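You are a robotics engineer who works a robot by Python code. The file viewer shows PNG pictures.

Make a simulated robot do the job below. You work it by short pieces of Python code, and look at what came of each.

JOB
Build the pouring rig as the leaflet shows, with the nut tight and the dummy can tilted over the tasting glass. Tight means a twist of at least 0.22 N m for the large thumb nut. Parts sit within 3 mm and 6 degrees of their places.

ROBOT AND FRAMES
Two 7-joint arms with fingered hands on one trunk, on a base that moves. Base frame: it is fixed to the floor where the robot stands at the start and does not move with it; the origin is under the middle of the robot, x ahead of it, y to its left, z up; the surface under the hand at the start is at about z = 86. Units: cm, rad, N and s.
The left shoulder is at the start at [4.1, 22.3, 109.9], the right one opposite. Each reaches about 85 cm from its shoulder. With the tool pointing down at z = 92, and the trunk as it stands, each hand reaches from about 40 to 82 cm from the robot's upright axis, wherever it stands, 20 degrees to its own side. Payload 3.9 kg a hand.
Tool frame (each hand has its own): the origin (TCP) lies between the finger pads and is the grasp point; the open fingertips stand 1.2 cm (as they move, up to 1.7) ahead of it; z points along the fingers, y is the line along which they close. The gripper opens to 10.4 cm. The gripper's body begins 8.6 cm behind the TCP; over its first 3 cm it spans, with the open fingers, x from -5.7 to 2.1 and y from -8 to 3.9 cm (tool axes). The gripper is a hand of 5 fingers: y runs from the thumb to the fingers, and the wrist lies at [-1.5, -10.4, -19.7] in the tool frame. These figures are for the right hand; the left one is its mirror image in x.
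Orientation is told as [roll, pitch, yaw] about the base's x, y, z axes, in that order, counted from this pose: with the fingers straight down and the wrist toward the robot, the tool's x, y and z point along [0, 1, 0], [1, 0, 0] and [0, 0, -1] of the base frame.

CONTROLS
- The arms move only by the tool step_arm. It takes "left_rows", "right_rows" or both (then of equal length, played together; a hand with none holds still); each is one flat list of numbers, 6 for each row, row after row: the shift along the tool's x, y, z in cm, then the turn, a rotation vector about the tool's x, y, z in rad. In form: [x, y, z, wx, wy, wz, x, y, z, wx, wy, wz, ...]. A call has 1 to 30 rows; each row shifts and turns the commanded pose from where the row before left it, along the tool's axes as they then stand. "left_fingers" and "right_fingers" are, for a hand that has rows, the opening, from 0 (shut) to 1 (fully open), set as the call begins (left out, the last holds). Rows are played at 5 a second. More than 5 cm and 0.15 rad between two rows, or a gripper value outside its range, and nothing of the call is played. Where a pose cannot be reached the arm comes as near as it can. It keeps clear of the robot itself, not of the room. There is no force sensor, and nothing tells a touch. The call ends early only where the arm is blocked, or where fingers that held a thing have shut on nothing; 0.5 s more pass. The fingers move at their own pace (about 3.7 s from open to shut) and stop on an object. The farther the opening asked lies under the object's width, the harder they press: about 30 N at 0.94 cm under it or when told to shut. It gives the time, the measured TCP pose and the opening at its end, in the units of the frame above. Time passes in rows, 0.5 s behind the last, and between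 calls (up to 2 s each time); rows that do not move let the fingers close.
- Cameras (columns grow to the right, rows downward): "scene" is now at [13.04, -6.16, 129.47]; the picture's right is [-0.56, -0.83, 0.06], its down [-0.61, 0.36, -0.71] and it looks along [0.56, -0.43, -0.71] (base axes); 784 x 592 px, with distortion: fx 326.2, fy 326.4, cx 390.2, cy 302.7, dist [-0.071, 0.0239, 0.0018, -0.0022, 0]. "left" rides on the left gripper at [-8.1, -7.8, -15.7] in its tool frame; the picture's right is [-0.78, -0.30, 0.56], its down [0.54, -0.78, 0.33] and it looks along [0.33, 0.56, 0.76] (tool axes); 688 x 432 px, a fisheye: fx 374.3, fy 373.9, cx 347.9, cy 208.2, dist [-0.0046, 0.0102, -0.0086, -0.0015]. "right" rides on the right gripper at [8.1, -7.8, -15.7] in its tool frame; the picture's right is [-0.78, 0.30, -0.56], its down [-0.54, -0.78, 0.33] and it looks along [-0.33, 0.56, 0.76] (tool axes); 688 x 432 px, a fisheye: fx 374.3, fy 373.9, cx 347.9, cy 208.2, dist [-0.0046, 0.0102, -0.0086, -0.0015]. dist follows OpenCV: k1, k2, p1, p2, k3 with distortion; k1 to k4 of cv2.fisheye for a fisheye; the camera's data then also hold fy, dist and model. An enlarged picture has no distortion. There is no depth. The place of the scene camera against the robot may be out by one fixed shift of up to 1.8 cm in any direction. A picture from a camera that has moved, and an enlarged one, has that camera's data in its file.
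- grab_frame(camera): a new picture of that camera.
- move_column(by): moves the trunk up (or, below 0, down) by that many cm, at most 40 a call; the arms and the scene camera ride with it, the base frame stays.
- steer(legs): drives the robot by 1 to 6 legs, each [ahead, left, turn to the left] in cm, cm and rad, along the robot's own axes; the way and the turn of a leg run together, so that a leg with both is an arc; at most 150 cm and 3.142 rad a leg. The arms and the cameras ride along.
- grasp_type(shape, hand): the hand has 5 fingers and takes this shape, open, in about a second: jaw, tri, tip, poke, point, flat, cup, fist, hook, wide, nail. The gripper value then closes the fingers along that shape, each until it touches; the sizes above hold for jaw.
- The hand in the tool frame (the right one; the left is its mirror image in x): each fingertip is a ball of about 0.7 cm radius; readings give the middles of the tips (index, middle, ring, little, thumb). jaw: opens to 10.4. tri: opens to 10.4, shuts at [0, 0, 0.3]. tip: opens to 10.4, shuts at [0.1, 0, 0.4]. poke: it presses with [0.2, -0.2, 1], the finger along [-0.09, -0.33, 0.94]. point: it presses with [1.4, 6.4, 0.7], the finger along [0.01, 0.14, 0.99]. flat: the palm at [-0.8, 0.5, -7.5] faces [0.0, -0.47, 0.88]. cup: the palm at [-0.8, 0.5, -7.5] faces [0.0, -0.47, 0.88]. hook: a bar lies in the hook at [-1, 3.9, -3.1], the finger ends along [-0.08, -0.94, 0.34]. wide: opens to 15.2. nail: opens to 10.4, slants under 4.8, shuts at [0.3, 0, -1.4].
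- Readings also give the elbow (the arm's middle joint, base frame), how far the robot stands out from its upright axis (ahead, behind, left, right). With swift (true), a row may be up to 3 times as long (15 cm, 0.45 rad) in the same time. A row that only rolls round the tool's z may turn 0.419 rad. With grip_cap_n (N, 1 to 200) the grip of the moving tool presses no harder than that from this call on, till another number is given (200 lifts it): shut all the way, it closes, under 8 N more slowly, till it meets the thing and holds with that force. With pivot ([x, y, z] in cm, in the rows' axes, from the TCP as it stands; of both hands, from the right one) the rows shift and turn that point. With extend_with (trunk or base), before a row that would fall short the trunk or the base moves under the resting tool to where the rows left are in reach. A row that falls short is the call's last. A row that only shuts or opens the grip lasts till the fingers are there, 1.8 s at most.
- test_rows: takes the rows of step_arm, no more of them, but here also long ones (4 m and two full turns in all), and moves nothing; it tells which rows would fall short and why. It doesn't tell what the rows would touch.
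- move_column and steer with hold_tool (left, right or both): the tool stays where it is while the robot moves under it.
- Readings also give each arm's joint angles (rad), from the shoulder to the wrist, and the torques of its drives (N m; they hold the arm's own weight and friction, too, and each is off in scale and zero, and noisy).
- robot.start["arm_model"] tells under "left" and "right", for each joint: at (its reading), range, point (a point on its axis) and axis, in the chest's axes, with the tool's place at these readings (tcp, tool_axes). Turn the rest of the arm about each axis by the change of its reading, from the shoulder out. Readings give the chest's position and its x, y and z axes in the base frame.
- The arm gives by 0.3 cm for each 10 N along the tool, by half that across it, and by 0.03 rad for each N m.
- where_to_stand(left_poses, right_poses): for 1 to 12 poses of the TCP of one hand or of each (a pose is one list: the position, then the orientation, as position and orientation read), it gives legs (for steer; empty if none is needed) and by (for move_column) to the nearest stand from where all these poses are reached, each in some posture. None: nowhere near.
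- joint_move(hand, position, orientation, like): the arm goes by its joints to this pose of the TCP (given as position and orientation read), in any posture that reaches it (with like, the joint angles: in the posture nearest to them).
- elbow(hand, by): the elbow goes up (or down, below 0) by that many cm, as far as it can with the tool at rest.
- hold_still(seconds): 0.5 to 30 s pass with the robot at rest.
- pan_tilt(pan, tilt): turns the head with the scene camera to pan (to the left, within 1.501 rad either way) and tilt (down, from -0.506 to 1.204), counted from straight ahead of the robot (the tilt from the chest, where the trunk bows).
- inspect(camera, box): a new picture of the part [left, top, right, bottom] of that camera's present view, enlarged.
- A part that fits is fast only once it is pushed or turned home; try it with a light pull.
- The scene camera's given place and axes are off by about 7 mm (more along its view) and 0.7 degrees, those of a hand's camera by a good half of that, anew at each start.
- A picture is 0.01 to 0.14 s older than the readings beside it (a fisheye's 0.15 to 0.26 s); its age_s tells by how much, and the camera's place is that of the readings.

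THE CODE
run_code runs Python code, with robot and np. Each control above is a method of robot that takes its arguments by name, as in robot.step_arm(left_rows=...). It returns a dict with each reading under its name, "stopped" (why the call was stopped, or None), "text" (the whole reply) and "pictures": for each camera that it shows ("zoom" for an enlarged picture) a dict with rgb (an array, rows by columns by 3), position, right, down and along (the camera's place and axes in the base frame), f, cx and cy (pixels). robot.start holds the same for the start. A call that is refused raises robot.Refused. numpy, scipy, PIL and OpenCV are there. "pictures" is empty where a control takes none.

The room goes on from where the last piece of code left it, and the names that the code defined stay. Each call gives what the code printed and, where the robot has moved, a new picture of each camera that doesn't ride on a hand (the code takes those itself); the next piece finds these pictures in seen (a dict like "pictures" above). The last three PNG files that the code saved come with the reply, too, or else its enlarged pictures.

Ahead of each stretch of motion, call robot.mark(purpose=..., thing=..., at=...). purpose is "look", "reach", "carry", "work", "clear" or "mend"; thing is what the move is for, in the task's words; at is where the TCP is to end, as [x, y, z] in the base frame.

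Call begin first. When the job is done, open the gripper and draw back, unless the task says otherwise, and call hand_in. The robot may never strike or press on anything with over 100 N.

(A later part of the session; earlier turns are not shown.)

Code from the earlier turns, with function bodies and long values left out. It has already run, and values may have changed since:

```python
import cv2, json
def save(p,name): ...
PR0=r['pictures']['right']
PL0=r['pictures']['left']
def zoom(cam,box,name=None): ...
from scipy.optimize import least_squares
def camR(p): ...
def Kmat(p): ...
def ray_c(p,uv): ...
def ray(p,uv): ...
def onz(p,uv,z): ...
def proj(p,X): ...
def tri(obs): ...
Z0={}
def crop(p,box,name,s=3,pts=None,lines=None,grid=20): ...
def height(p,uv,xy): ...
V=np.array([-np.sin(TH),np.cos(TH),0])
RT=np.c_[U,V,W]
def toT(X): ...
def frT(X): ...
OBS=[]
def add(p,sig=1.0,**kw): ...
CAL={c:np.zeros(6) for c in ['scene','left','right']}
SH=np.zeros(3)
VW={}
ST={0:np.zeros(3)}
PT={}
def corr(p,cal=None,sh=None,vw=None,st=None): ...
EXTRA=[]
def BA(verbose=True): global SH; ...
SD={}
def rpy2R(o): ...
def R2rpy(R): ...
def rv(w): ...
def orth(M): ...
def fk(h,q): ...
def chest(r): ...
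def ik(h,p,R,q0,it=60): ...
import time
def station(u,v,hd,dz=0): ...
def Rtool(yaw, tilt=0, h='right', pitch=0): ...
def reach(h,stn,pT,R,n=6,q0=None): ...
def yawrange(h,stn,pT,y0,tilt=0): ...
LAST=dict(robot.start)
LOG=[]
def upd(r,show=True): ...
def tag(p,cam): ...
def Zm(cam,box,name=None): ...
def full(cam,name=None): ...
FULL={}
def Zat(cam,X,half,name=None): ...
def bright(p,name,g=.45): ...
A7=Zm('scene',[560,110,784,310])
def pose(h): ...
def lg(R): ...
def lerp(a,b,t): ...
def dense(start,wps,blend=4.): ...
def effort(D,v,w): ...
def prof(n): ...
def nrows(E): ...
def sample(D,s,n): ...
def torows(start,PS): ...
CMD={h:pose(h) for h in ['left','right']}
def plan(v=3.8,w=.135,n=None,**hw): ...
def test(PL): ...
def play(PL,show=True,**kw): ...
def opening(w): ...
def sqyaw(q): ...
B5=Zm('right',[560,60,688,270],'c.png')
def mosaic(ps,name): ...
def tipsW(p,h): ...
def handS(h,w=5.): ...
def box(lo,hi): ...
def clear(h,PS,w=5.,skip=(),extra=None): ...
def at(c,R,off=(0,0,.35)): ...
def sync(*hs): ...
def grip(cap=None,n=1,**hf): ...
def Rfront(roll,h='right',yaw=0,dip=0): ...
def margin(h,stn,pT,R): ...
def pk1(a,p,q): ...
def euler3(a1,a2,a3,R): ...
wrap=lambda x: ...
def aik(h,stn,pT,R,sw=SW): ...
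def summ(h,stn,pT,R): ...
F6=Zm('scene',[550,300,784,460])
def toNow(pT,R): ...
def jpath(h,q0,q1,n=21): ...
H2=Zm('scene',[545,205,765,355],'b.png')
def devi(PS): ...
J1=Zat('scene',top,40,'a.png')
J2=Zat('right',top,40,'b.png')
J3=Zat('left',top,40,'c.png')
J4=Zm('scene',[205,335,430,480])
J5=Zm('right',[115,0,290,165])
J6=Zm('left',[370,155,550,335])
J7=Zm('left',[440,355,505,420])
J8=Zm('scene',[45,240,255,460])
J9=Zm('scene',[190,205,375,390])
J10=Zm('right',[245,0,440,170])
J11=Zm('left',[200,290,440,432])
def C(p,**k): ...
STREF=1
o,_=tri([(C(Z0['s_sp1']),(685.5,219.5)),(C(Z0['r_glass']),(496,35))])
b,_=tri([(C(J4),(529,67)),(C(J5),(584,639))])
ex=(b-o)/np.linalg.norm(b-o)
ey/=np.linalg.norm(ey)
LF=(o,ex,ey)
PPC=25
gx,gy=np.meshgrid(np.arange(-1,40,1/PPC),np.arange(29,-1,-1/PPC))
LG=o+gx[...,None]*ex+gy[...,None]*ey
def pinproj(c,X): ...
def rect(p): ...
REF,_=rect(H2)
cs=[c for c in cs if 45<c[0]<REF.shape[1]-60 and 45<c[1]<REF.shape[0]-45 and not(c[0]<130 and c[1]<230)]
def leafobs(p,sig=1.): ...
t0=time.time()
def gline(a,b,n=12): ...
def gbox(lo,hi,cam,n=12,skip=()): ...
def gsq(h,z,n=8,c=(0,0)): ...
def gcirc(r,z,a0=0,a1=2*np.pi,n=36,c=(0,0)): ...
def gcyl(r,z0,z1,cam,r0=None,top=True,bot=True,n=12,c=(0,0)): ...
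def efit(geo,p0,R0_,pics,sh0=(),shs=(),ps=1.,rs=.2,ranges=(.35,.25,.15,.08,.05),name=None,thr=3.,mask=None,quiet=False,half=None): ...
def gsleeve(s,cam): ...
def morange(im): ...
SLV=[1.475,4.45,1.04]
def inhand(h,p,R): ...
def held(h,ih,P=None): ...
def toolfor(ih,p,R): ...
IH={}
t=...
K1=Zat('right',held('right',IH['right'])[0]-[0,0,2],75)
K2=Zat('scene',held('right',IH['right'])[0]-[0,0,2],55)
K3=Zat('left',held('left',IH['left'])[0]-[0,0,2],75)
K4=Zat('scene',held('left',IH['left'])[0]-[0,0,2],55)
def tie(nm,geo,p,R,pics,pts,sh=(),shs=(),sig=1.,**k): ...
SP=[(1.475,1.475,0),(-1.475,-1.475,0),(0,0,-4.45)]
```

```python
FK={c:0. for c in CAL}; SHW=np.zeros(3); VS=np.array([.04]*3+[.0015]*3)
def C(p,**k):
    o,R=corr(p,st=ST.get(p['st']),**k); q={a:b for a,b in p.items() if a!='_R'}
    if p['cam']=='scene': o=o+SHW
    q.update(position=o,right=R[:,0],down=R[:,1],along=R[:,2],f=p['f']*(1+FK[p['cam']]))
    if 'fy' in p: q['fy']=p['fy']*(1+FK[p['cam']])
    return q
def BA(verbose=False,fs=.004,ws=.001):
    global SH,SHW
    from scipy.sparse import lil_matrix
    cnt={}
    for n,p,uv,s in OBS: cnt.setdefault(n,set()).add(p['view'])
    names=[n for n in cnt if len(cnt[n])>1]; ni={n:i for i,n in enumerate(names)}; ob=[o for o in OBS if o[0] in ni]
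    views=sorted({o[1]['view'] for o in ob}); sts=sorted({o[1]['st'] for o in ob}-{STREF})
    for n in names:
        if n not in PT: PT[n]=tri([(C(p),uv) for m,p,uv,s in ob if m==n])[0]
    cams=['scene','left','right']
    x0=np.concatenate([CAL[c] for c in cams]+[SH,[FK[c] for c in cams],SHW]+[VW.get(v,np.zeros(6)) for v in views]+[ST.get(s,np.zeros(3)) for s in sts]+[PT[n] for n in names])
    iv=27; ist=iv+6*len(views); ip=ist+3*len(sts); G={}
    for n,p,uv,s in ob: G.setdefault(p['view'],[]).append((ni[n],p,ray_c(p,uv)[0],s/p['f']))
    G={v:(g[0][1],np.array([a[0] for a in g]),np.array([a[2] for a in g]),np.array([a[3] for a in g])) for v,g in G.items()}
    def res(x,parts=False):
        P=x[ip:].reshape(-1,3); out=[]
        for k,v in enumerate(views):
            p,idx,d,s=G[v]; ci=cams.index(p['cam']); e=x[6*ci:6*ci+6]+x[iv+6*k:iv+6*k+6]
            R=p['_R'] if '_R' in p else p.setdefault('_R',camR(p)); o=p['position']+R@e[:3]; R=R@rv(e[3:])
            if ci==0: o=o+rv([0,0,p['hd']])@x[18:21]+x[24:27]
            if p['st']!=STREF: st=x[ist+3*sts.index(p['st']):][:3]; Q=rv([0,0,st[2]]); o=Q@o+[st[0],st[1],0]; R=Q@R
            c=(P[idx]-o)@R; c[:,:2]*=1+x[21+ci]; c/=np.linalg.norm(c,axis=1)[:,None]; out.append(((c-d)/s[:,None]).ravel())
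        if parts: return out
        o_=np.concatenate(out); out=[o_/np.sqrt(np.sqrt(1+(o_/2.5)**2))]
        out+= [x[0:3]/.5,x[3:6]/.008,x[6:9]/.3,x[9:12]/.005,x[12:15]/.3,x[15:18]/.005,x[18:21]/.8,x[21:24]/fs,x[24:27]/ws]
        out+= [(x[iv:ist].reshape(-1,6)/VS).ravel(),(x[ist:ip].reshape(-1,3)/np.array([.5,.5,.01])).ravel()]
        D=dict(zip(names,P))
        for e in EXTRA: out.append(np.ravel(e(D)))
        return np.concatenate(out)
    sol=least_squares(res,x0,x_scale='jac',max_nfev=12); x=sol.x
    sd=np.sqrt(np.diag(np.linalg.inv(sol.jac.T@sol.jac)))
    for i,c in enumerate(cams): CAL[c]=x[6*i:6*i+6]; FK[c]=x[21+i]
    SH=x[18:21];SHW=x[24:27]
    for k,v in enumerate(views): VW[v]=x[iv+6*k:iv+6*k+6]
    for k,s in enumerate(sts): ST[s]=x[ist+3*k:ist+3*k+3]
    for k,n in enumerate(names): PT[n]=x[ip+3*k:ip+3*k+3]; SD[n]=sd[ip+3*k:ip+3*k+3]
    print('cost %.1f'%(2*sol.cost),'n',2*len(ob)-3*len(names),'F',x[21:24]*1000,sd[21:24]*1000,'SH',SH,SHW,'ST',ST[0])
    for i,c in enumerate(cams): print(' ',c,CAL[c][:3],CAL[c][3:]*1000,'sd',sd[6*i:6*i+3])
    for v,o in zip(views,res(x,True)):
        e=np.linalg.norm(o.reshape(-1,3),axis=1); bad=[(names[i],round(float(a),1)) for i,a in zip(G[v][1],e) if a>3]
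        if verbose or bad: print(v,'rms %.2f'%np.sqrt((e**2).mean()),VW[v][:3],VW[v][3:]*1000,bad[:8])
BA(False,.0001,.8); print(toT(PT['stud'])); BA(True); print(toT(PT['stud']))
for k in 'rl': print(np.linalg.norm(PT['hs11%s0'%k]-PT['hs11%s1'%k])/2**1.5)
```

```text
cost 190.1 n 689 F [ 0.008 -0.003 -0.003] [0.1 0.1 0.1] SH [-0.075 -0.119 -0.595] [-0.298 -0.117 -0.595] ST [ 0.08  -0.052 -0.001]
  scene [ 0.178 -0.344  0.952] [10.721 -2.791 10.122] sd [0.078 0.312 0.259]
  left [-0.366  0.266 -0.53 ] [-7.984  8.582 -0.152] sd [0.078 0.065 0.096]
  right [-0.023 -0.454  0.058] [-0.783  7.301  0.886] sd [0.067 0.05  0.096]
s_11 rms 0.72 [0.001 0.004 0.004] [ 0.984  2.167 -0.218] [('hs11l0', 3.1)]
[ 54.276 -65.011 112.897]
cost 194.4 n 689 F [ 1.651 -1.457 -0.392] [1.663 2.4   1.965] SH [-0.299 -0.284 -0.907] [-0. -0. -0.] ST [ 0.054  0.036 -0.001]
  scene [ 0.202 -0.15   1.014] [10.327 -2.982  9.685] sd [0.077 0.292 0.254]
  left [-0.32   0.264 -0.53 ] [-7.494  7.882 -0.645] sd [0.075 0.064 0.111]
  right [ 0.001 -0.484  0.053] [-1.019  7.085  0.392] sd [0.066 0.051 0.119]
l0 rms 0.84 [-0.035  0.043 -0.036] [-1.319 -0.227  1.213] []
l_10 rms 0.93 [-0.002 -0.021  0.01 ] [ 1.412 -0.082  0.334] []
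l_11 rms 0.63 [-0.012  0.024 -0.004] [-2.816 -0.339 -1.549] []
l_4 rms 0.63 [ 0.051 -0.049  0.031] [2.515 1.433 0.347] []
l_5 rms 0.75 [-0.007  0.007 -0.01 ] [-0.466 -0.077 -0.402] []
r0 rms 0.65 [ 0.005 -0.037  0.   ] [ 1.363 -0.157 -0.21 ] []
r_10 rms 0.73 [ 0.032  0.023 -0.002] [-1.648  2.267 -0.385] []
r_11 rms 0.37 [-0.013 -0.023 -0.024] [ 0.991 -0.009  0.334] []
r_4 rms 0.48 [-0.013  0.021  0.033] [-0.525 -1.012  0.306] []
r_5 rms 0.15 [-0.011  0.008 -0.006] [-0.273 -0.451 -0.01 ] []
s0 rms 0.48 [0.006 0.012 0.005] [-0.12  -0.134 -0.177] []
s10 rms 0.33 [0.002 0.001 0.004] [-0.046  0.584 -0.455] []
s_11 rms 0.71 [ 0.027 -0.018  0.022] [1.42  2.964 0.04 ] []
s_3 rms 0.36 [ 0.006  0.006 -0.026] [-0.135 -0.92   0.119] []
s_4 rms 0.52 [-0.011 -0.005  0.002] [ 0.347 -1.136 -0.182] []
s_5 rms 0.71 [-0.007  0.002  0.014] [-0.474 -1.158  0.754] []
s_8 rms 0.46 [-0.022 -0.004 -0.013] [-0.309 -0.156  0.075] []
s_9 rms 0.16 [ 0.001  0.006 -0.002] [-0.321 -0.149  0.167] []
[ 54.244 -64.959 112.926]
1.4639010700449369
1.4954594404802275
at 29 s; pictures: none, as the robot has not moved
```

```python
VS=np.array([.07]*3+[.0025]*3); BA(False,.0003,.001)
def gpost(s,cam,L=5,stud=True):
    out=[]
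    for a,b in ((1,1),(1,-1),(-1,-1),(-1,1)):
        if cam[0]*a>s[0] or cam[1]*b>s[0]: out.append(gline((a*s[0],b*s[0],-L),(a*s[0],b*s[0],-.3),14))
    out+=gsq(s[1],0,8)
    if stud: out+=gcyl(s[2],.1,s[3]-.13,cam,top=False,bot=False,n=8)+gcirc(s[4],s[3],n=16)
    return out
PO=np.mean([PT[k] for k in ('pFLt','pFRt','pBRt','pBLt')],0); RP=RT@rv([0,0,np.radians(-.7)])
PSH=[.975,.785,.37,2.21,.27]
for pc in (J1,J2,J3): efit(gpost,PO,RP,[pc],PSH,[.03]*5,ps=.03,rs=.02,ranges=(.1,.06,.04))
print(toT(PO),toT(PT['stud']),toT(PT['ftFL']),toT(PT['ftBL']),sqyaw([PT[k] for k in ('plFL','plFR','plBR','plBL')]))
for h,pp in (('right',[K1,K2]),('left',[K3,K4])):
    p,R,s=efit(gsleeve,*held(h,IH[h]),pp,SLV,[.03,.06,.03],mask=morange); IH[h]=inhand(h,p,R)
sync()
Rz=lambda d: rv([0,0,np.radians(d)])
HL=toolfor(IH['left'],PO+[0,0,2.2+.9+4.45],RP@Rz(-90)); WR=(frT([50,-81,119]),Rtool(75,-23))
def camat(h,P):
    s=1 if h=='right' else -1; c={k:v for k,v in (PR0 if h=='right' else PL0).items() if k!='_R'}; p,R=P
    c.update(position=p+R@[8.1*s,-7.8,-15.7],right=R@[-.78,.30*s,-.56*s],down=R@[-.54*s,-.78,.33],along=R@[-.33*s,.56,.76]); return c
print(proj(camat('right',WR),[PO+[0,0,7],PO,PO-[0,0,14]]))
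PL=plan(left=[HL],right=[WR]); clear('left',PL['left'],3); clear('right',PL['right'],3); test(PL);
```

```text
cost 166.3 n 689 F [ 0.047 -0.001 -0.008] [0.297 0.299 0.298] SH [-0.231 -0.316 -1.031] [-0. -0. -0.] ST [ 0.011 -0.002 -0.001]
  scene [ 0.184 -0.169  1.025] [10.289 -3.016  9.738] sd [0.098 0.319 0.264]
  left [-0.297  0.264 -0.509] [-7.298  7.124 -0.538] sd [0.096 0.088 0.125]
  right [-0.022 -0.465  0.092] [-0.675  6.748  0.201] sd [0.086 0.064 0.122]
fit T [ 54.276 -64.925 110.668] axis z [0.    0.001 1.   ] yaw -0.88 shape [0.991 0.835 0.393 2.217 0.292] sd [0.023 0.01  0.018 0.004 0.009 0.003] inl [(92, 106)]
fit T [ 54.271 -64.955 110.668] axis z [0.009 0.005 1.   ] yaw -0.41 shape [0.988 0.813 0.393 2.209 0.295] sd [0.022 0.015 0.015 0.006 0.008 0.003] inl [(92, 106)]
fit T [ 54.271 -64.943 110.667] axis z [-0.003  0.005  1.   ] yaw -1.40 shape [0.979 0.78  0.393 2.259 0.293] sd [0.004 0.02  0.023 0.007 0.002 0.003] inl [(99, 106)]
[ 54.267 -64.949 110.666] [ 54.269 -64.955 112.871] [ 52.674 -63.393  87.42 ] [ 55.718 -63.511  87.362] -0.6917687291636446
fit T [ 36.737 -89.525 122.068] axis z [-0.022 -0.005  1.   ] yaw 55.07 shape [1.475 4.446 1.038] sd [0.004 0.003 0.003 0.001 0.001 0.002] inl [(115, 140), (112, 140)]
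fit T [ 54.33  -51.457 118.922] axis z [ 0.002 -0.008  1.   ] yaw -90.61 shape [1.493 4.448 1.042] sd [0.003 0.003 0.004 0.001 0.001 0.001] inl [(70, 140), (127, 140)]
[[394.288  93.521]
 [325.962 113.345]
 [230.78  145.095]]
left clear {'stud': (3.21, 4, [0.9, 2.2, 0.4])}
right clear {}
6 every row is in reach
left fingertips at the last pose, as now bent (base frame): [[34.7, -78.0, 117.1], [36.5, -78.5, 116.8], [39.9, -77.1, 123.3], [41.2, -77.3, 123.5], [36.6, -74.4, 117.0]]
right fingertips at the last pose, as now bent (base frame): [[28.4, -89.0, 118.3], [29.8, -89.8, 119.0], [27.6, -91.1, 126.1], [28.4, -91.6, 126.9], [27.0, -92.8, 118.7]]
at 29 s; pictures: scene
```

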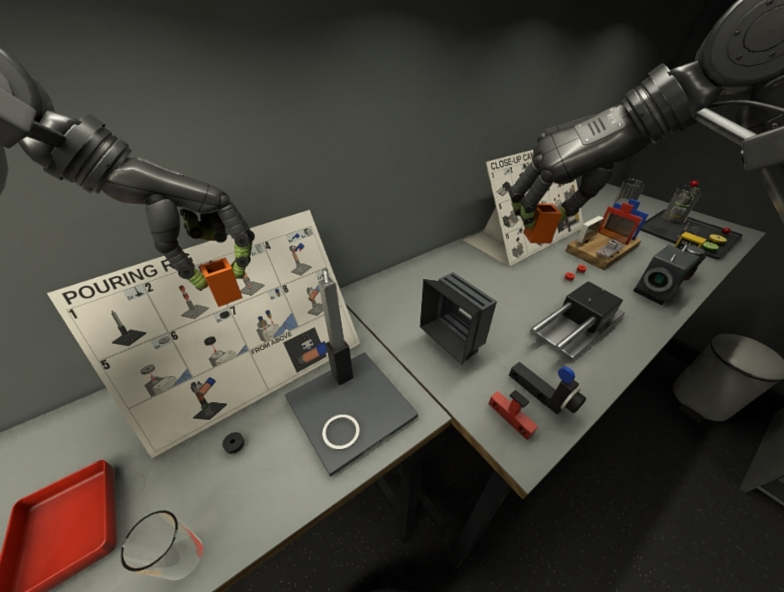

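```python
PSH=[.985,.79,.393,2.22,.293]
def seq(*steps):
    keep=dict(CMD); hs={h for s in steps for h in s if h in('left','right')}; out={h:[] for h in hs}
    for s in steps:
        P=plan(**s); n=len(next(iter(P.values())))
        for h in hs: out[h]+=P.get(h,[CMD[h]]*n); CMD[h]=out[h][-1]
    CMD.update(keep); return out
def both(*Ps):
    out={}
    for P in Ps: out.update(P)
    n=max(map(len,out.values())); return {h:P+[P[-1]]*(n-len(P)) for h,P in out.items()}
def up(P,z): return (P[0]+[0,0,z],P[1])
def anchor(pc,geo,p,R,sh,ranges=(.25,.15,.08,.04),**k):
    a,A,s=efit(geo,p,R,[pc],sh,[.0005]*len(sh),ps=.06,rs=.002,ranges=ranges,**k); c=C(pc); c['position']=c['position']-(a-p); c['done']=True; return c
WR=(frT([50,-82.5,119]),Rtool(75,-23))
robot.mark(purpose='carry',thing='first orange sleeve',at=(PO-[0,0,10.5]).tolist())
play(both(seq(dict(left=[HL]),dict(left=[up(HL,-2.0)],v=1.5)),plan(right=[WR])))
def look3(X,hs=(45,60,75),cams=('scene','right','left')): return [Zat(c,X,a) for c,a in zip(cams,hs)]
L1=look3(PO+[0,0,1.5],(55,75,90)); mosaic(L1,'a.png')
```

```text
left T [ 54.411 -64.904 115.39 ] err [0.121 0.308 0.163] [-0.003  0.    -0.003] w 2.36 q [1.456, 0.237, -0.862, 1.255, 1.524, -1.555, -0.129] chest z 121.38
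right T [ 50.259 -82.397 119.08 ] err [0.259 0.103 0.08 ] [0.003 0.004 0.001] w 2.39 q [1.47, 0.635, -0.757, 1.316, 1.71, -1.648, -1.173] chest z 121.38
at 31 s; pictures: scene
```

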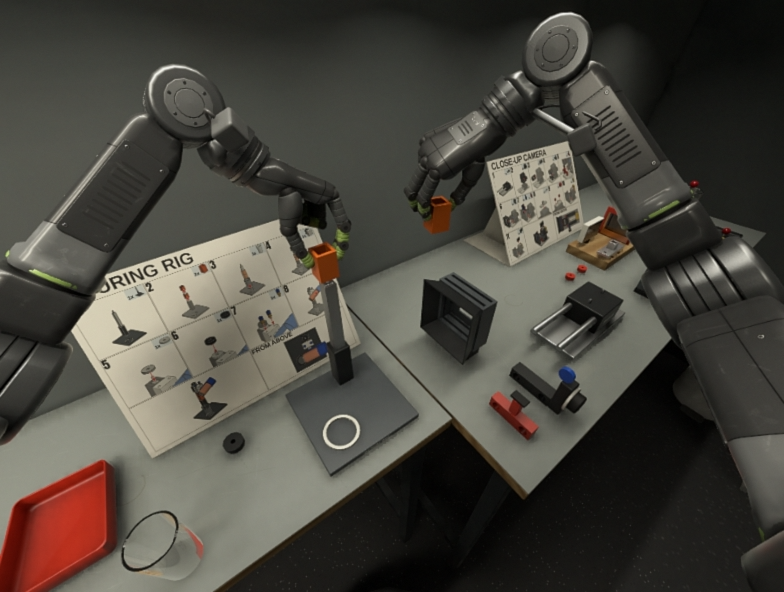

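```python
def gpostL(z0,z1):
    def g(s,cam):
        return [gline((a*s[0],b*s[0],z0),(a*s[0],b*s[0],z1),20) for a,b in ((1,1),(1,-1),(-1,-1),(-1,1)) if cam[0]*a>s[0] or cam[1]*b>s[0]]
    return g
cs2=[anchor(pc,gpostL(-3.5,-.7),PO,RP,PSH) for pc in L1[:2]]
p,R,s=efit(gsleeve,*held('left',IH['left']),cs2,SLV,[.01,.03,.02],name='a.png',mask=morange); print('pred',toT(held('left',IH['left'])[0]),'bottom off',toT(p-4.45*R[:,2]-PO))
efit(gsleeve,p,R,L1[2:],SLV,[.001,.03,.02],name='b.png',mask=morange);
```

```text
fit T [ 54.288 -64.738 110.666] axis z [-0. -0.  1.] yaw -0.70 shape [0.985 0.79  0.393 2.22  0.293] sd [0.049 0.021 0.06  0.002 0.002 0.002] inl [(58, 60)]
fit T [ 54.117 -64.842 110.666] axis z [0. 0. 1.] yaw -0.59 shape [0.985 0.79  0.393 2.22  0.293] sd [0.034 0.037 0.06  0.002 0.002 0.002] inl [(54, 60)]
fit T [ 54.325 -64.883 116.169] axis z [-0.01   0.006  1.   ] yaw -91.52 shape [1.485 4.459 1.034] sd [0.005 0.003 0.003 0.001 0.002 0.002] inl [(131, 140), (109, 140)]
pred [ 54.389 -64.638 116.379] bottom off [0.101 0.04  1.053]
fit T [ 54.369 -64.868 116.367] axis z [-0.006  0.004  1.   ] yaw -91.11 shape [1.475 4.449 1.042] sd [0.007 0.014 0.028 0.003 0.001 0.002] inl [(109, 140)]
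at 31 s; pictures: a.png, b.png
```

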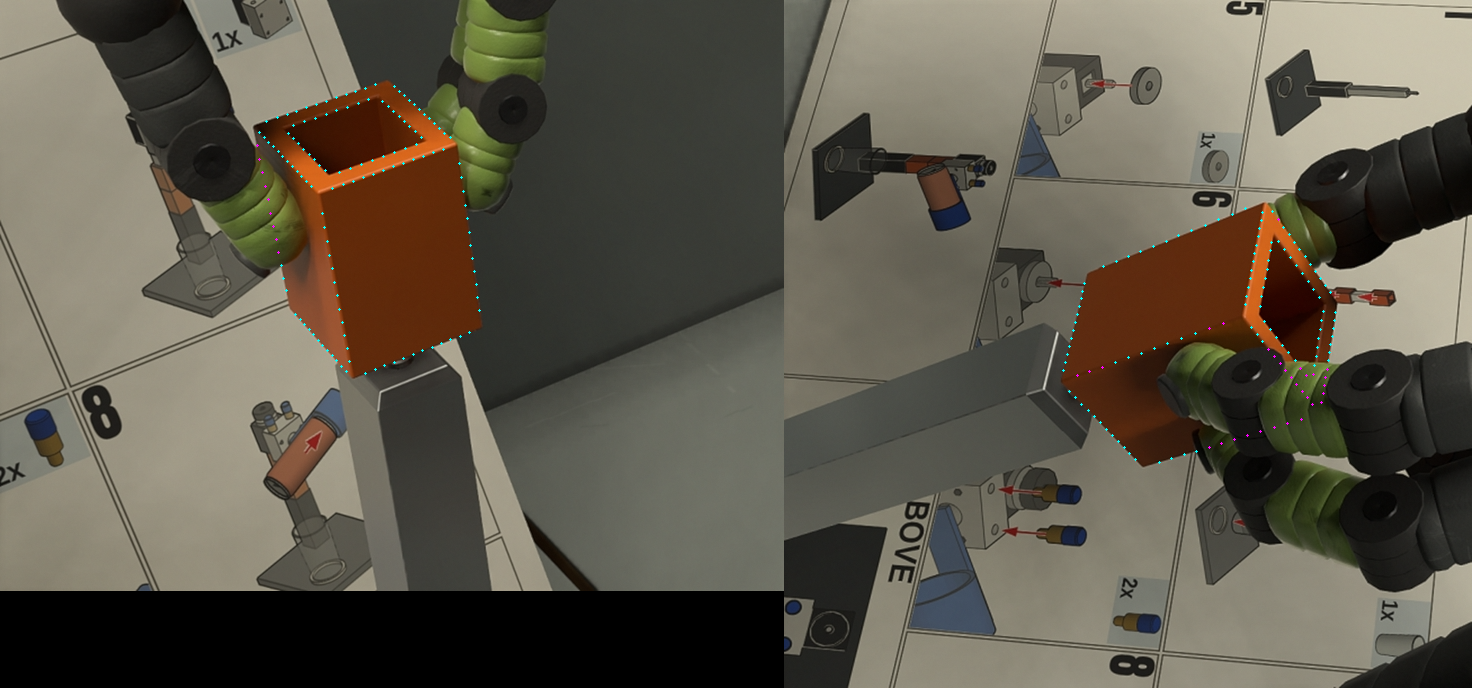

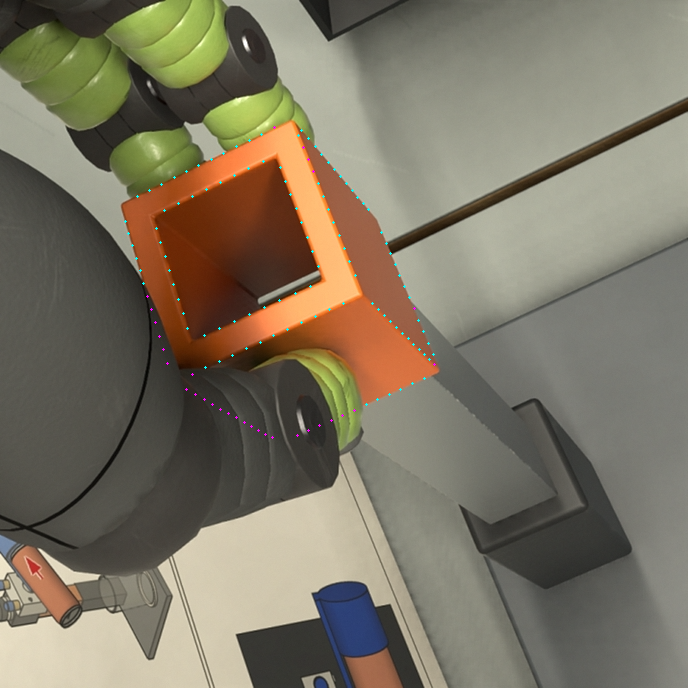

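```python
print(LAST['left_fingertips'])
sync(); IH['left']=inhand('left',p,R)
T0=toolfor(IH['left'],PO+[0,0,4.45],RP@Rz(-90))
play(plan(v=1.0,left=[up(T0,.35)+(.2,),up(T0,-5.5)]))
L2=look3(PO+[0,0,0],(75,100,90))
cs2=[anchor(pc,gpostL(-10,-7),PO,RP,PSH) for pc in L2[:2]]
p,R,s=efit(gsleeve,*held('left',IH['left']),cs2,SLV,[.01,.03,.02],name='a.png',mask=morange); print('pred',toT(held('left',IH['left'])[0]))
efit(gsleeve,p,R,L2[2:],SLV,[.001,.03,.02],name='b.png',mask=morange); print(LAST['left_fingertips'],LAST['left_joint torques'],LOG[-2]['left_joint torques'])
```

```text
[[-0.99, 1.81, 0.38], [1.03, 1.79, 0.36], [2.56, -0.41, -6.6], [3.68, -0.64, -7.05], [-0.04, -2.18, 0.39]]
left T [ 54.152 -65.137 108.72 ] err [-0.195 -0.172 -0.116] [0.003 0.    0.005] w 2.36 q [1.339, 0.276, -0.915, 1.326, 1.48, -1.461, -0.131] chest z 121.2
fit T [ 54.323 -64.778 110.667] axis z [-0.    -0.001  1.   ] yaw -0.64 shape [0.985 0.79  0.393 2.22  0.293] sd [0.052 0.026 0.06  0.002 0.002 0.002] inl [(60, 60)]
fit T [ 54.125 -64.869 110.667] axis z [ 0.001 -0.001  1.   ] yaw -0.62 shape [0.985 0.79  0.393 2.22  0.293] sd [0.038 0.042 0.06  0.002 0.002 0.002] inl [(56, 60)]
fit T [ 54.198 -64.948 109.606] axis z [-0.005 -0.005  1.   ] yaw -91.28 shape [1.483 4.46  1.048] sd [0.008 0.005 0.008 0.002 0.003 0.003] inl [(105, 140), (90, 140)]
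pred [ 54.073 -65.124 109.5  ]
fit T [ 54.176 -64.893 109.695] axis z [-0.003 -0.007  1.   ] yaw -90.83 shape [1.475 4.449 1.052] sd [0.007 0.014 0.029 0.003 0.001 0.002] inl [(91, 140)]
[[-0.99, 1.81, 0.38], [0.86, 1.82, 0.45], [2.56, -0.41, -6.6], [3.68, -0.64, -7.05], [-0.04, -2.18, 0.39]] [17.69, 0.65, 6.79, 1.76, 0.78, 0.84, -0.05] [18.31, 0.95, 6.76, 0.68, 0.53, 0.88, -0.11]
at 34 s; pictures: scene, a.png, b.png
```

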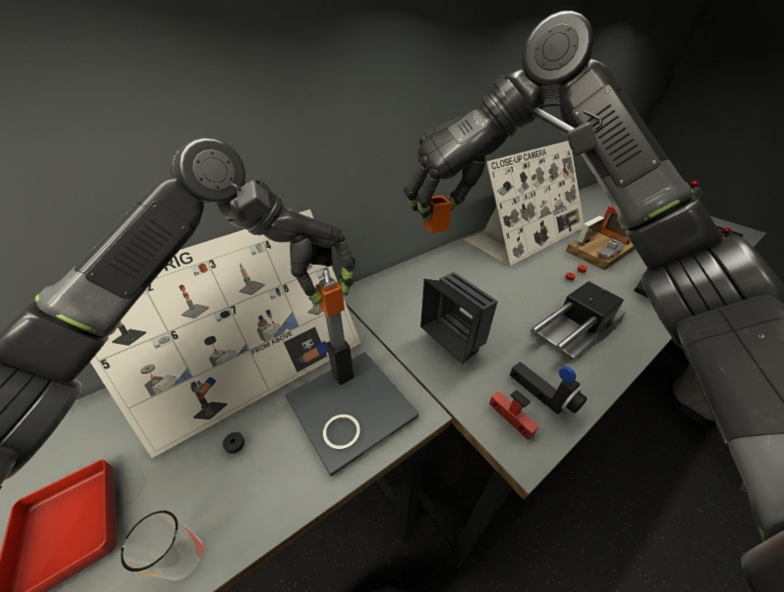

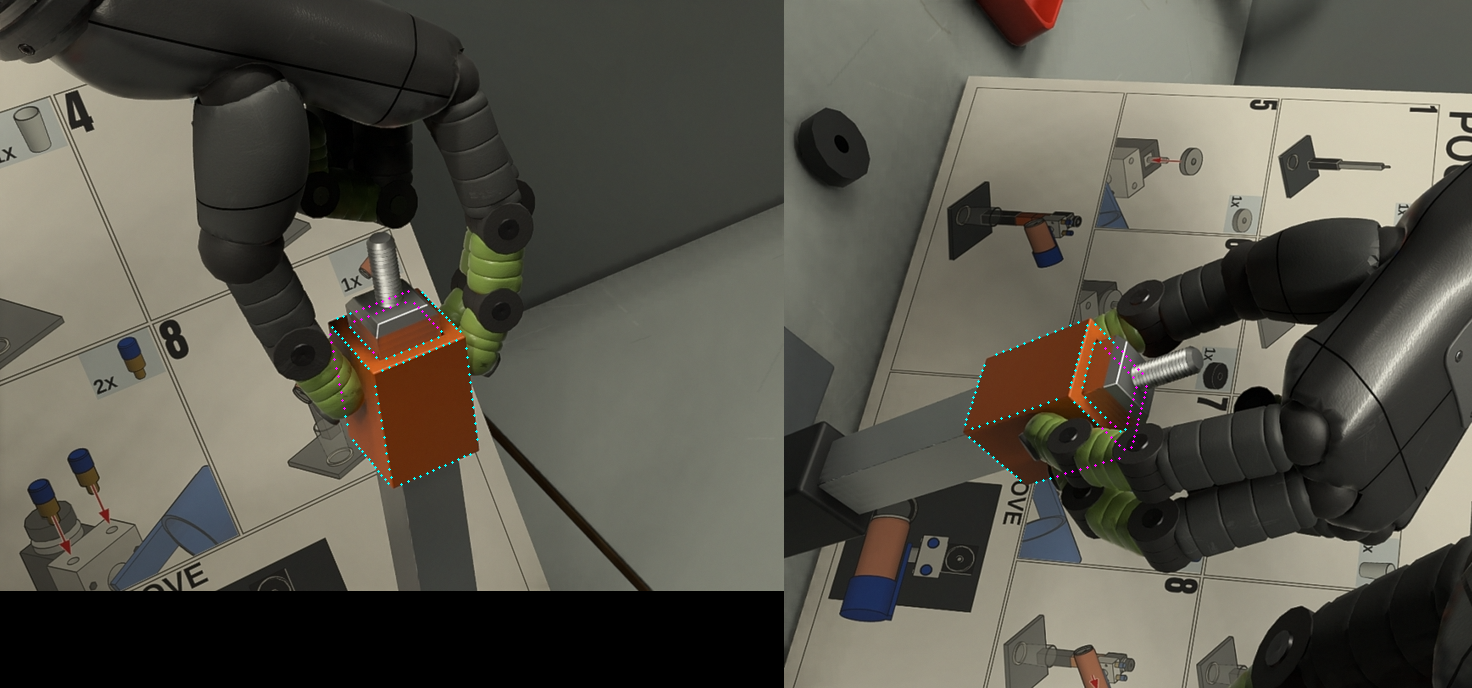

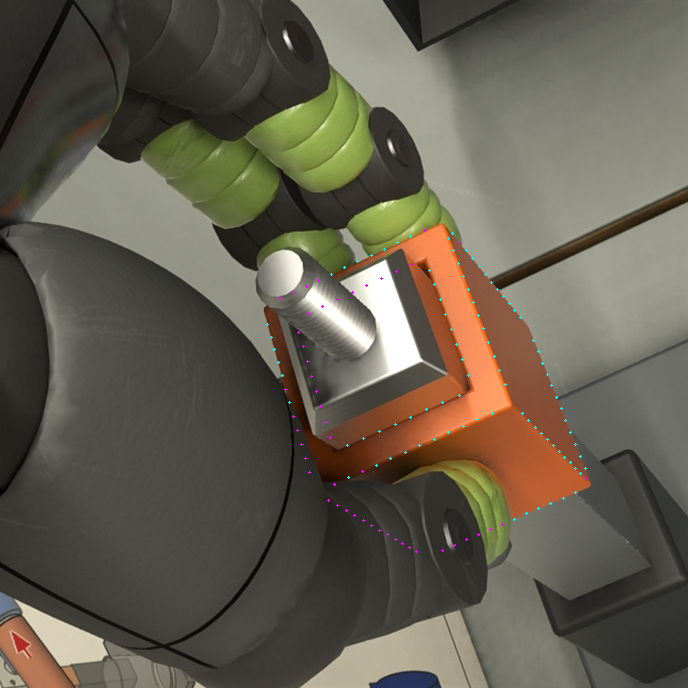

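```python
zf=height(C(J4),(456,90),PO+frT([-.985,.985,0]))[2]; zf2=height(C(J5),(599,447),PO+frT([-.985,-.985,0]))[2]; print(zf,zf2); ZF=(zf+zf2)/2
def pivot(P,c,w): Q=rv(w); return (c+Q@(P[0]-c),Q@P[1])
CMD['left']=(CMD['left'][0]+frT([-.13,-.2,-.12]),CMD['left'][1])
P0=(CMD['left'][0]+frT([.1,.12,0]),CMD['left'][1]); gc=P0[0]+P0[1]@[0,0,.38]; P1=pivot(P0,gc,V*np.radians(15)); dz=(ZF+4.45+.1)-109.62
PL=plan(v=1.3,w=.07,left=[up(P1,-3.0)+(1.,),up(P1,dz)]); clear('left',PL['left'],3); print(dz); r=test(PL)
assert 'every row is in reach' in r['text']
play(PL)
L3=look3(PO+[0,0,-6],(90,110,130))
p,R,s=efit(gsleeve,frT([54.27,-64.95,ZF+4.5]),RP,[anchor(pc,lambda s,c:gpost(s,c,3),PO,RP,PSH) for pc in L3[:2]],SLV,[.01,.03,.02],name='a.png',mask=morange); save(L3[2],'b.png')
```

```text
96.9491765827607 96.79888499426954
left clear {'post': (0.25, 0, [-0.0, -2.2, 0.2]), 'stud': (1.39, 0, [-0.1, -2.6, -0.9]), 'foot': (2.33, 8, [0.9, 2.2, 0.4])}
-8.195969211484893
9 every row is in reach
left fingertips at the last pose, as now bent (base frame): [[34.8, -78.0, 100.6], [36.3, -78.4, 99.9], [41.4, -77.5, 105.3], [42.7, -77.6, 105.2], [36.7, -74.4, 100.3]]
left T [ 54.295 -64.934 100.77 ] err [-0.115  0.11   0.283] [-0.001  0.    -0.001] w 2.45 q [1.183, 0.234, -0.871, 1.108, 1.59, -1.447, -0.283] chest z 121.21
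fit T [ 54.267 -64.751 110.646] axis z [-0. -0.  1.] yaw -0.66 shape [0.985 0.79  0.393 2.22  0.293] sd [0.044 0.019 0.034 0.002 0.002 0.002] inl [(87, 106)]
fit T [ 54.099 -64.892 110.635] axis z [ 0.001 -0.001  1.   ] yaw -0.72 shape [0.985 0.79  0.393 2.22  0.293] sd [0.032 0.035 0.031 0.002 0.002 0.002] inl [(92, 106)]
fit T [ 54.29  -64.897 101.64 ] axis z [ 0.009 -0.     1.   ] yaw -0.24 shape [1.482 4.48  1.046] sd [0.009 0.006 0.012 0.002 0.003 0.004] inl [(102, 140), (97, 140)]
at 36 s; pictures: scene, a.png, b.png
```

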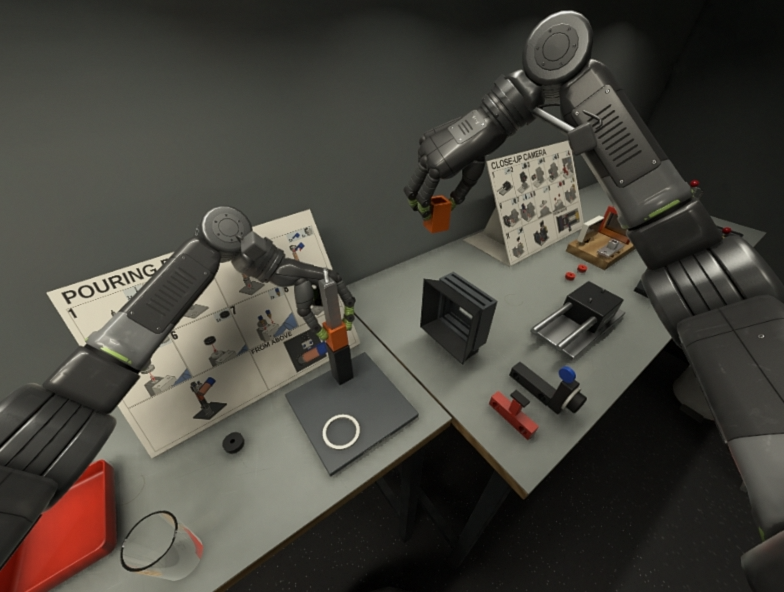

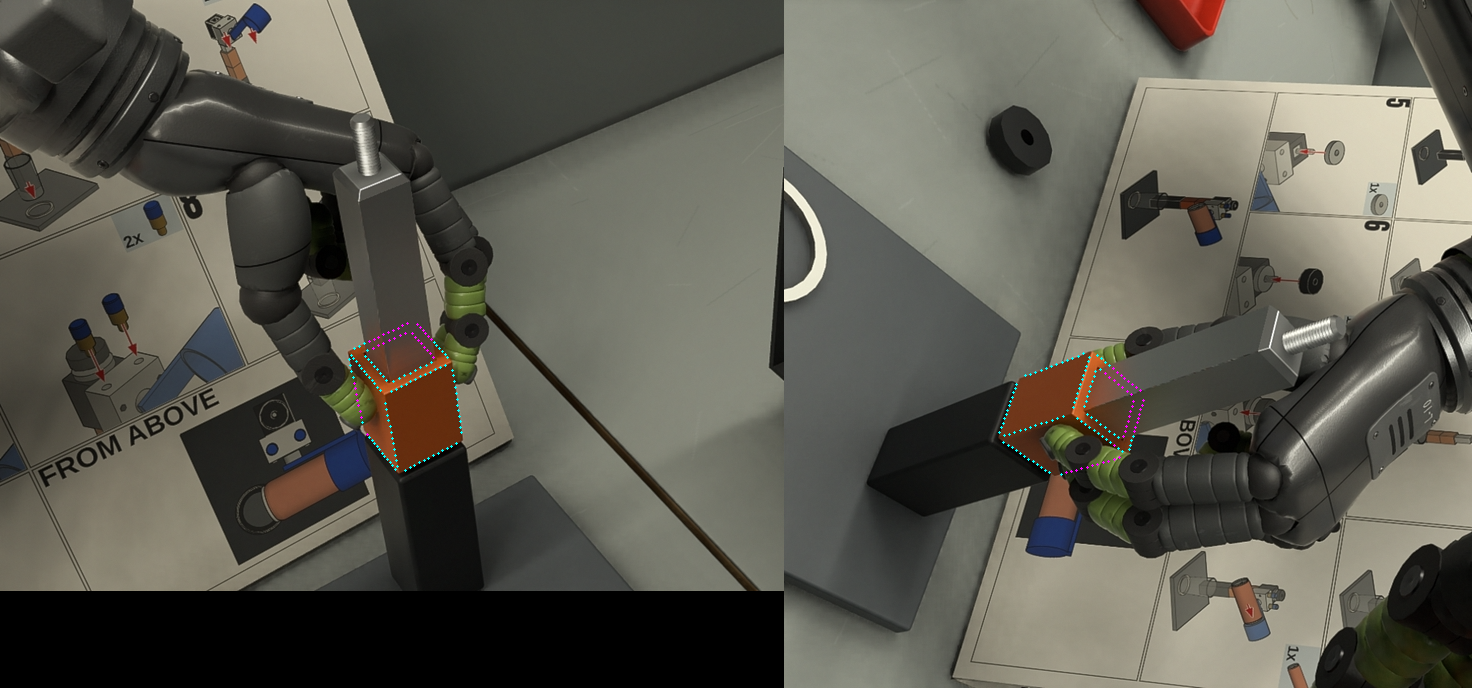

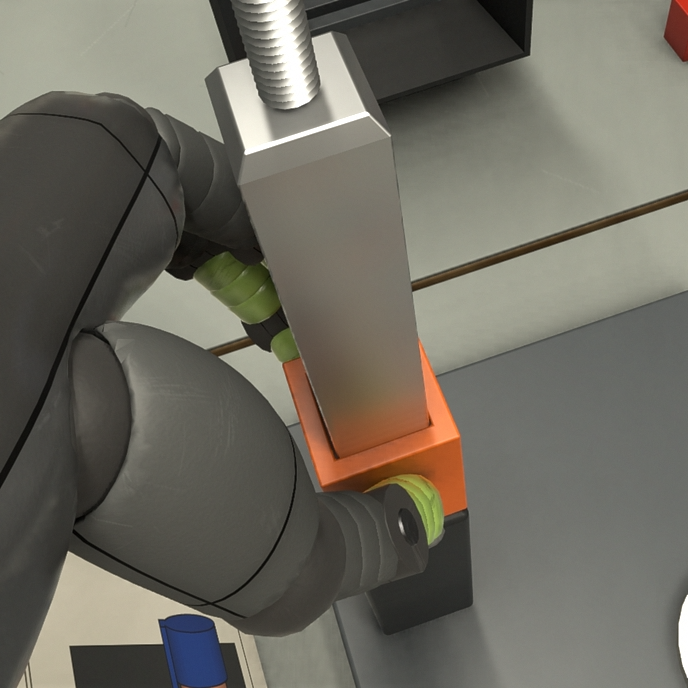

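```python
def intool(pc,h,uv,xs):
    rd=pc['rd']; a=np.array(rd[h+'_position']);A=rpy2R(rd[h+'_orientation']); c=C(pc); o=A.T@(c['position']-a); d=ray(c,uv)@A; return o+d*((xs-o[0])/d[:,:1])
print(intool(L2[0],'left',[(320,197),(395,207)],1.85), intool(L2[0],'left',[(508,227),(501,310),(440,90)],-1.8),intool(L2[0],'left',[(297,352),(240,255),(248,150)],-1.))
for pc in (L1[0],L3[0],L3[1]): print(leafobs(pc))
s=chest(LAST)
for t in (0,-10,-20):
    print(t,[summ('left',s,p,Rtool(-90,t,'left')) for p in ([62.3,4.4,99.5],[62.3,4.4,108],[56,-15,118],[54,-30,121],[50.4,-65,118],[50.4,-65,109.5])])
for y in (0,30,60,90):
  for t in (0,30):
    print(y,t,[summ('right',s,p,Rtool(y,t)) for p in ([42,-32.4,93],[44.3,-58.8,94.5])])
print({k:toT(PT[k]).round(2).tolist() for k in ('aFL','aFR','aBL','aBR','kBL','kBR','glass','can')})
```

```text
[[ 1.85  -0.858 -4.77 ]
 [ 1.85   1.302 -3.657]] [[-1.8    3.075 -3.391]
 [-1.8    2.294 -1.008]
 [-1.8    1.945 -7.91 ]] [[-1.    -3.66  -1.873]
 [-1.    -4.395 -5.155]
 [-1.    -3.385 -7.805]]
3
6
15
0 [{'N-': (60, 90), 'N+': (60, 90), 'F-': (100, 120), 'F+': (100, 170)}, {'N-': (70, 70), 'N+': (70, 170), 'F-': (80, 120), 'F+': (80, 170)}, {'N-': (50, 60), 'N+': (50, 60), 'F-': (70, 110), 'F+': (70, 140)}, {'N-': (40, 90), 'N+': (40, 90), 'F-': (80, 110), 'F+': (80, 130)}, {'N-': (30, 140), 'N+': (130, 150)}, {'N-': (20, 140), 'N+': (140, 150)}]
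-10 [{'N-': (50, 170), 'N+': (50, 170), 'F-': (60, 170), 'F+': (60, 170)}, {'N-': (60, 170), 'N+': (60, 170), 'F-': (60, 170), 'F+': (60, 170)}, {'N-': (50, 60), 'N+': (50, 60), 'F-': (60, 110), 'F+': (60, 130)}, {'N-': (40, 80), 'N+': (40, 80), 'F-': (80, 120), 'F+': (80, 130)}, {'N-': (30, 150), 'N+': (140, 150)}, {'N-': (20, 150), 'N+': (20, 150)}]
-20 [{'N-': (40, 170), 'N+': (40, 170), 'F-': (50, 170), 'F+': (50, 170)}, {'N-': (40, 60), 'N+': (40, 60), 'F-': (50, 170), 'F+': (50, 170)}, {'N-': (40, 60), 'N+': (40, 60), 'F-': (60, 110), 'F+': (60, 130)}, {'N-': (40, 80), 'N+': (40, 80), 'F-': (80, 120), 'F+': (80, 130)}, {'N-': (40, 160), 'N+': (160, 160)}, {'N-': (20, 150), 'N+': (20, 150)}]
0 0 [{'N-': (50, 80), 'N+': (60, 80)}, {'N-': (10, 140), 'N+': (40, 140)}]
0 30 [{'N-': (10, 130), 'N+': (50, 130)}, {'N-': (10, 130), 'N+': (10, 120)}]
30 0 [{'N-': (20, 120), 'N+': (40, 120)}, {'N-': (10, 140), 'N+': (10, 140)}]
30 30 [{'N-': (10, 130), 'N+': (10, 130)}, {'N-': (10, 120), 'N+': (120, 130)}]
60 0 [{'N-': (20, 130), 'N+': (60, 130)}, {'N-': (10, 130), 'N+': (10, 130)}]
60 30 [{'N-': (20, 120), 'N+': (110, 140)}, {'N-': (20, 110), 'N+': (20, 130)}]
90 0 [{'N-': (30, 130), 'N+': (30, 130)}, {'N-': (30, 130), 'N+': (30, 140)}]
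90 30 [{'N-': (60, 90), 'N+': (60, 90)}, {'N-': (50, 120), 'N+': (50, 140)}]
{'aFL': [60.87, 7.44, 100.41], 'aFR': [60.78, 1.64, 100.45], 'aBL': [64.15, 7.42, 100.43], 'aBR': [64.0, 1.65, 100.47], 'kBL': [68.02, 6.42, 100.43], 'kBR': [67.97, 2.45, 100.38], 'glass': [41.97, -32.27, 95.13], 'can': [75.44, 2.58, 99.47]}
at 36 s; pictures: none, as the robot has not moved
```

```python
AC=np.mean([PT[k] for k in ('aHL','aHR')],0); ya=np.degrees(np.arctan2(*(toT(PT['aFL']+PT['aBL']+PT['kBL']-PT['aFR']-PT['aBR']-PT['kBR']))[[0,1]]))*-1; print(toT(AC),ya)
RA=Rtool(-90+ya,-15,'left'); GA=at(frT([62.45,4.53,99.0]),RA,(0,-.15,.38))
Pl=CMD['left']; out1=(Pl[0]+frT([2.2,0,4]),Pl[1],2); out2=(frT([57,-65,117.5]),Rtool(-90,20,'left'),3)
HR=toolfor(IH['right'],PO+[0,0,2.2+.9+4.45],RP@Rz(90))
PL=seq(dict(left=[out1,out2,(frT([58,-30,116]),Rtool(-80,0,'left'),10),(frT([61,-3,111]),RA,5),up(GA,6)],v=4.6))
clear('left',PL['left'],8.3); r=test(PL)
r=test(plan(v=9,w=.3,left=[out1,out2,(frT([58,-30,116]),Rtool(-80,0,'left'),10),up(GA,6)+(1,),GA+(.1,),up(GA,10),(frT([56,-30,119]),RA),(frT([50.4,-65,118]),RA),(frT([50.4,-65,109.5]),RA)]))
```

```text
[ 62.26    4.535 100.496] -1.0839074295075835
left clear {'post': (2.08, 0, [-1.1, 3.2, -7.2]), 'stud': (3.04, 0, [-0.5, 0.9, -9.1]), 'act': (3.91, 20, [-0.9, 4.9, 0.4])}
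21 every row is in reach
left fingertips at the last pose, as now bent (base frame): [[60.1, -12.9, 104.9], [61.6, -13.4, 105.3], [62.1, -11.1, 112.5], [63.1, -11.2, 113.3], [61.9, -9.3, 105.2]]
22 every row is in reach
left fingertips at the last pose, as now bent (base frame): [[31.1, -77.1, 109.0], [32.7, -77.6, 109.4], [33.2, -75.3, 116.6], [34.2, -75.4, 117.4], [32.9, -73.5, 109.3]]
at 36 s; pictures: scene
```

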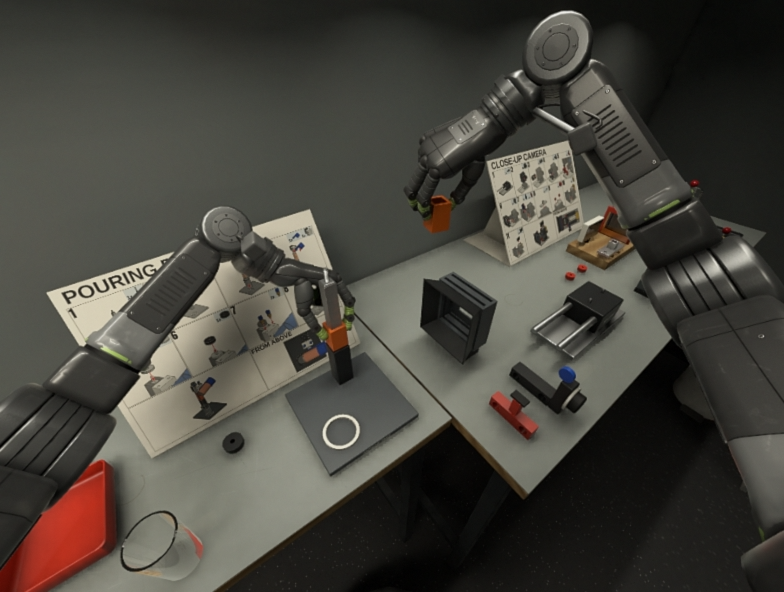

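```python
K1=Zat('right',held('right',IH['right'])[0]-[0,0,2],75);K2=Zat('scene',held('right',IH['right'])[0]-[0,0,2],55); print(IH['right'][0])
p,R,s=efit(gsleeve,*held('right',IH['right']),[K1],SLV,[.001,.03,.02],mask=morange); IH['right']=inhand('right',p,R); print(IH['right'][0])
HR=toolfor(IH['right'],PO+[0,0,2.2+.9+4.45],RP@Rz(90))
robot.mark(purpose='clear',thing='first orange sleeve',at=out2[0].tolist())
grip(n=2,left=opening(8.0))
robot.mark(purpose='carry',thing='second orange sleeve',at=(PO-[0,0,6]).tolist())
PR=seq(dict(right=[HR],v=3.2),dict(right=[up(HR,-2.0)],v=1.2)); PR['right']=[CMD['right']]*9+PR['right']
play(both(PL,PR)); print(toT(LAST['left_elbow']))
M1=look3(PO+[0,0,0],(65,110))
cs2=[anchor(pc,gpostL(-3.5,-.9),PO,RP,PSH) for pc in M1]
p,R,s=efit(gsleeve,*held('right',IH['right']),cs2,SLV,[.01,.03,.02],name='a.png',mask=morange); print('pred',toT(held('right',IH['right'])[0]),'bottom off',toT(p-4.45*R[:,2]-PO))
M2=Zat('left',AC,130,'b.png'); save(FULL['left'],'c.png')
```

```text
[-0.313 -0.072 -1.092]
fit T [ 50.276 -82.604 120.022] axis z [ 0.096 -0.028  0.995] yaw 74.92 shape [1.475 4.428 1.025] sd [0.037 0.009 0.025 0.002 0.002 0.003] inl [(66, 140)]
[-0.422 -0.154 -0.855]
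left w 8.21 T [ 54.521 -64.772 100.63 ] tips [[-0.9, 4.74, 0.44], [0.75, 4.67, 0.44], [0.0, -4.8, 0.33]] dt 2.0
left T [ 62.264   4.398 105.53 ] err [-0.085  0.016  0.163] [0.    0.004 0.003] w 8.21 q [0.932, 1.815, -1.026, 1.208, 2.426, -1.428, -1.869] chest z 121.35
right T [ 54.133 -64.945 115.29 ] err [-0.173 -0.151  0.027] [-0.002 -0.002  0.001] w 2.41 q [1.382, 0.403, -0.843, 1.503, 1.635, -1.461, -1.136] chest z 121.35
[ 28.913   8.612 125.85 ]
fit T [ 54.31  -64.755 110.666] axis z [-0. -0.  1.] yaw -0.67 shape [0.985 0.79  0.393 2.22  0.293] sd [0.05  0.022 0.06  0.002 0.002 0.002] inl [(58, 60)]
fit T [ 54.123 -64.935 110.666] axis z [0. 0. 1.] yaw -0.71 shape [0.985 0.79  0.393 2.22  0.293] sd [0.034 0.016 0.06  0.002 0.002 0.002] inl [(58, 60)]
fit T [ 54.015 -65.125 116.274] axis z [-0.083 -0.006  0.997] yaw 89.45 shape [1.477 4.448 1.038] sd [0.007 0.003 0.004 0.001 0.002 0.002] inl [(109, 140), (114, 140)]
pred [ 54.093 -65.098 116.243] bottom off [ 0.116 -0.149  1.173]
at 43 s; pictures: scene, a.png, b.png, c.png
```

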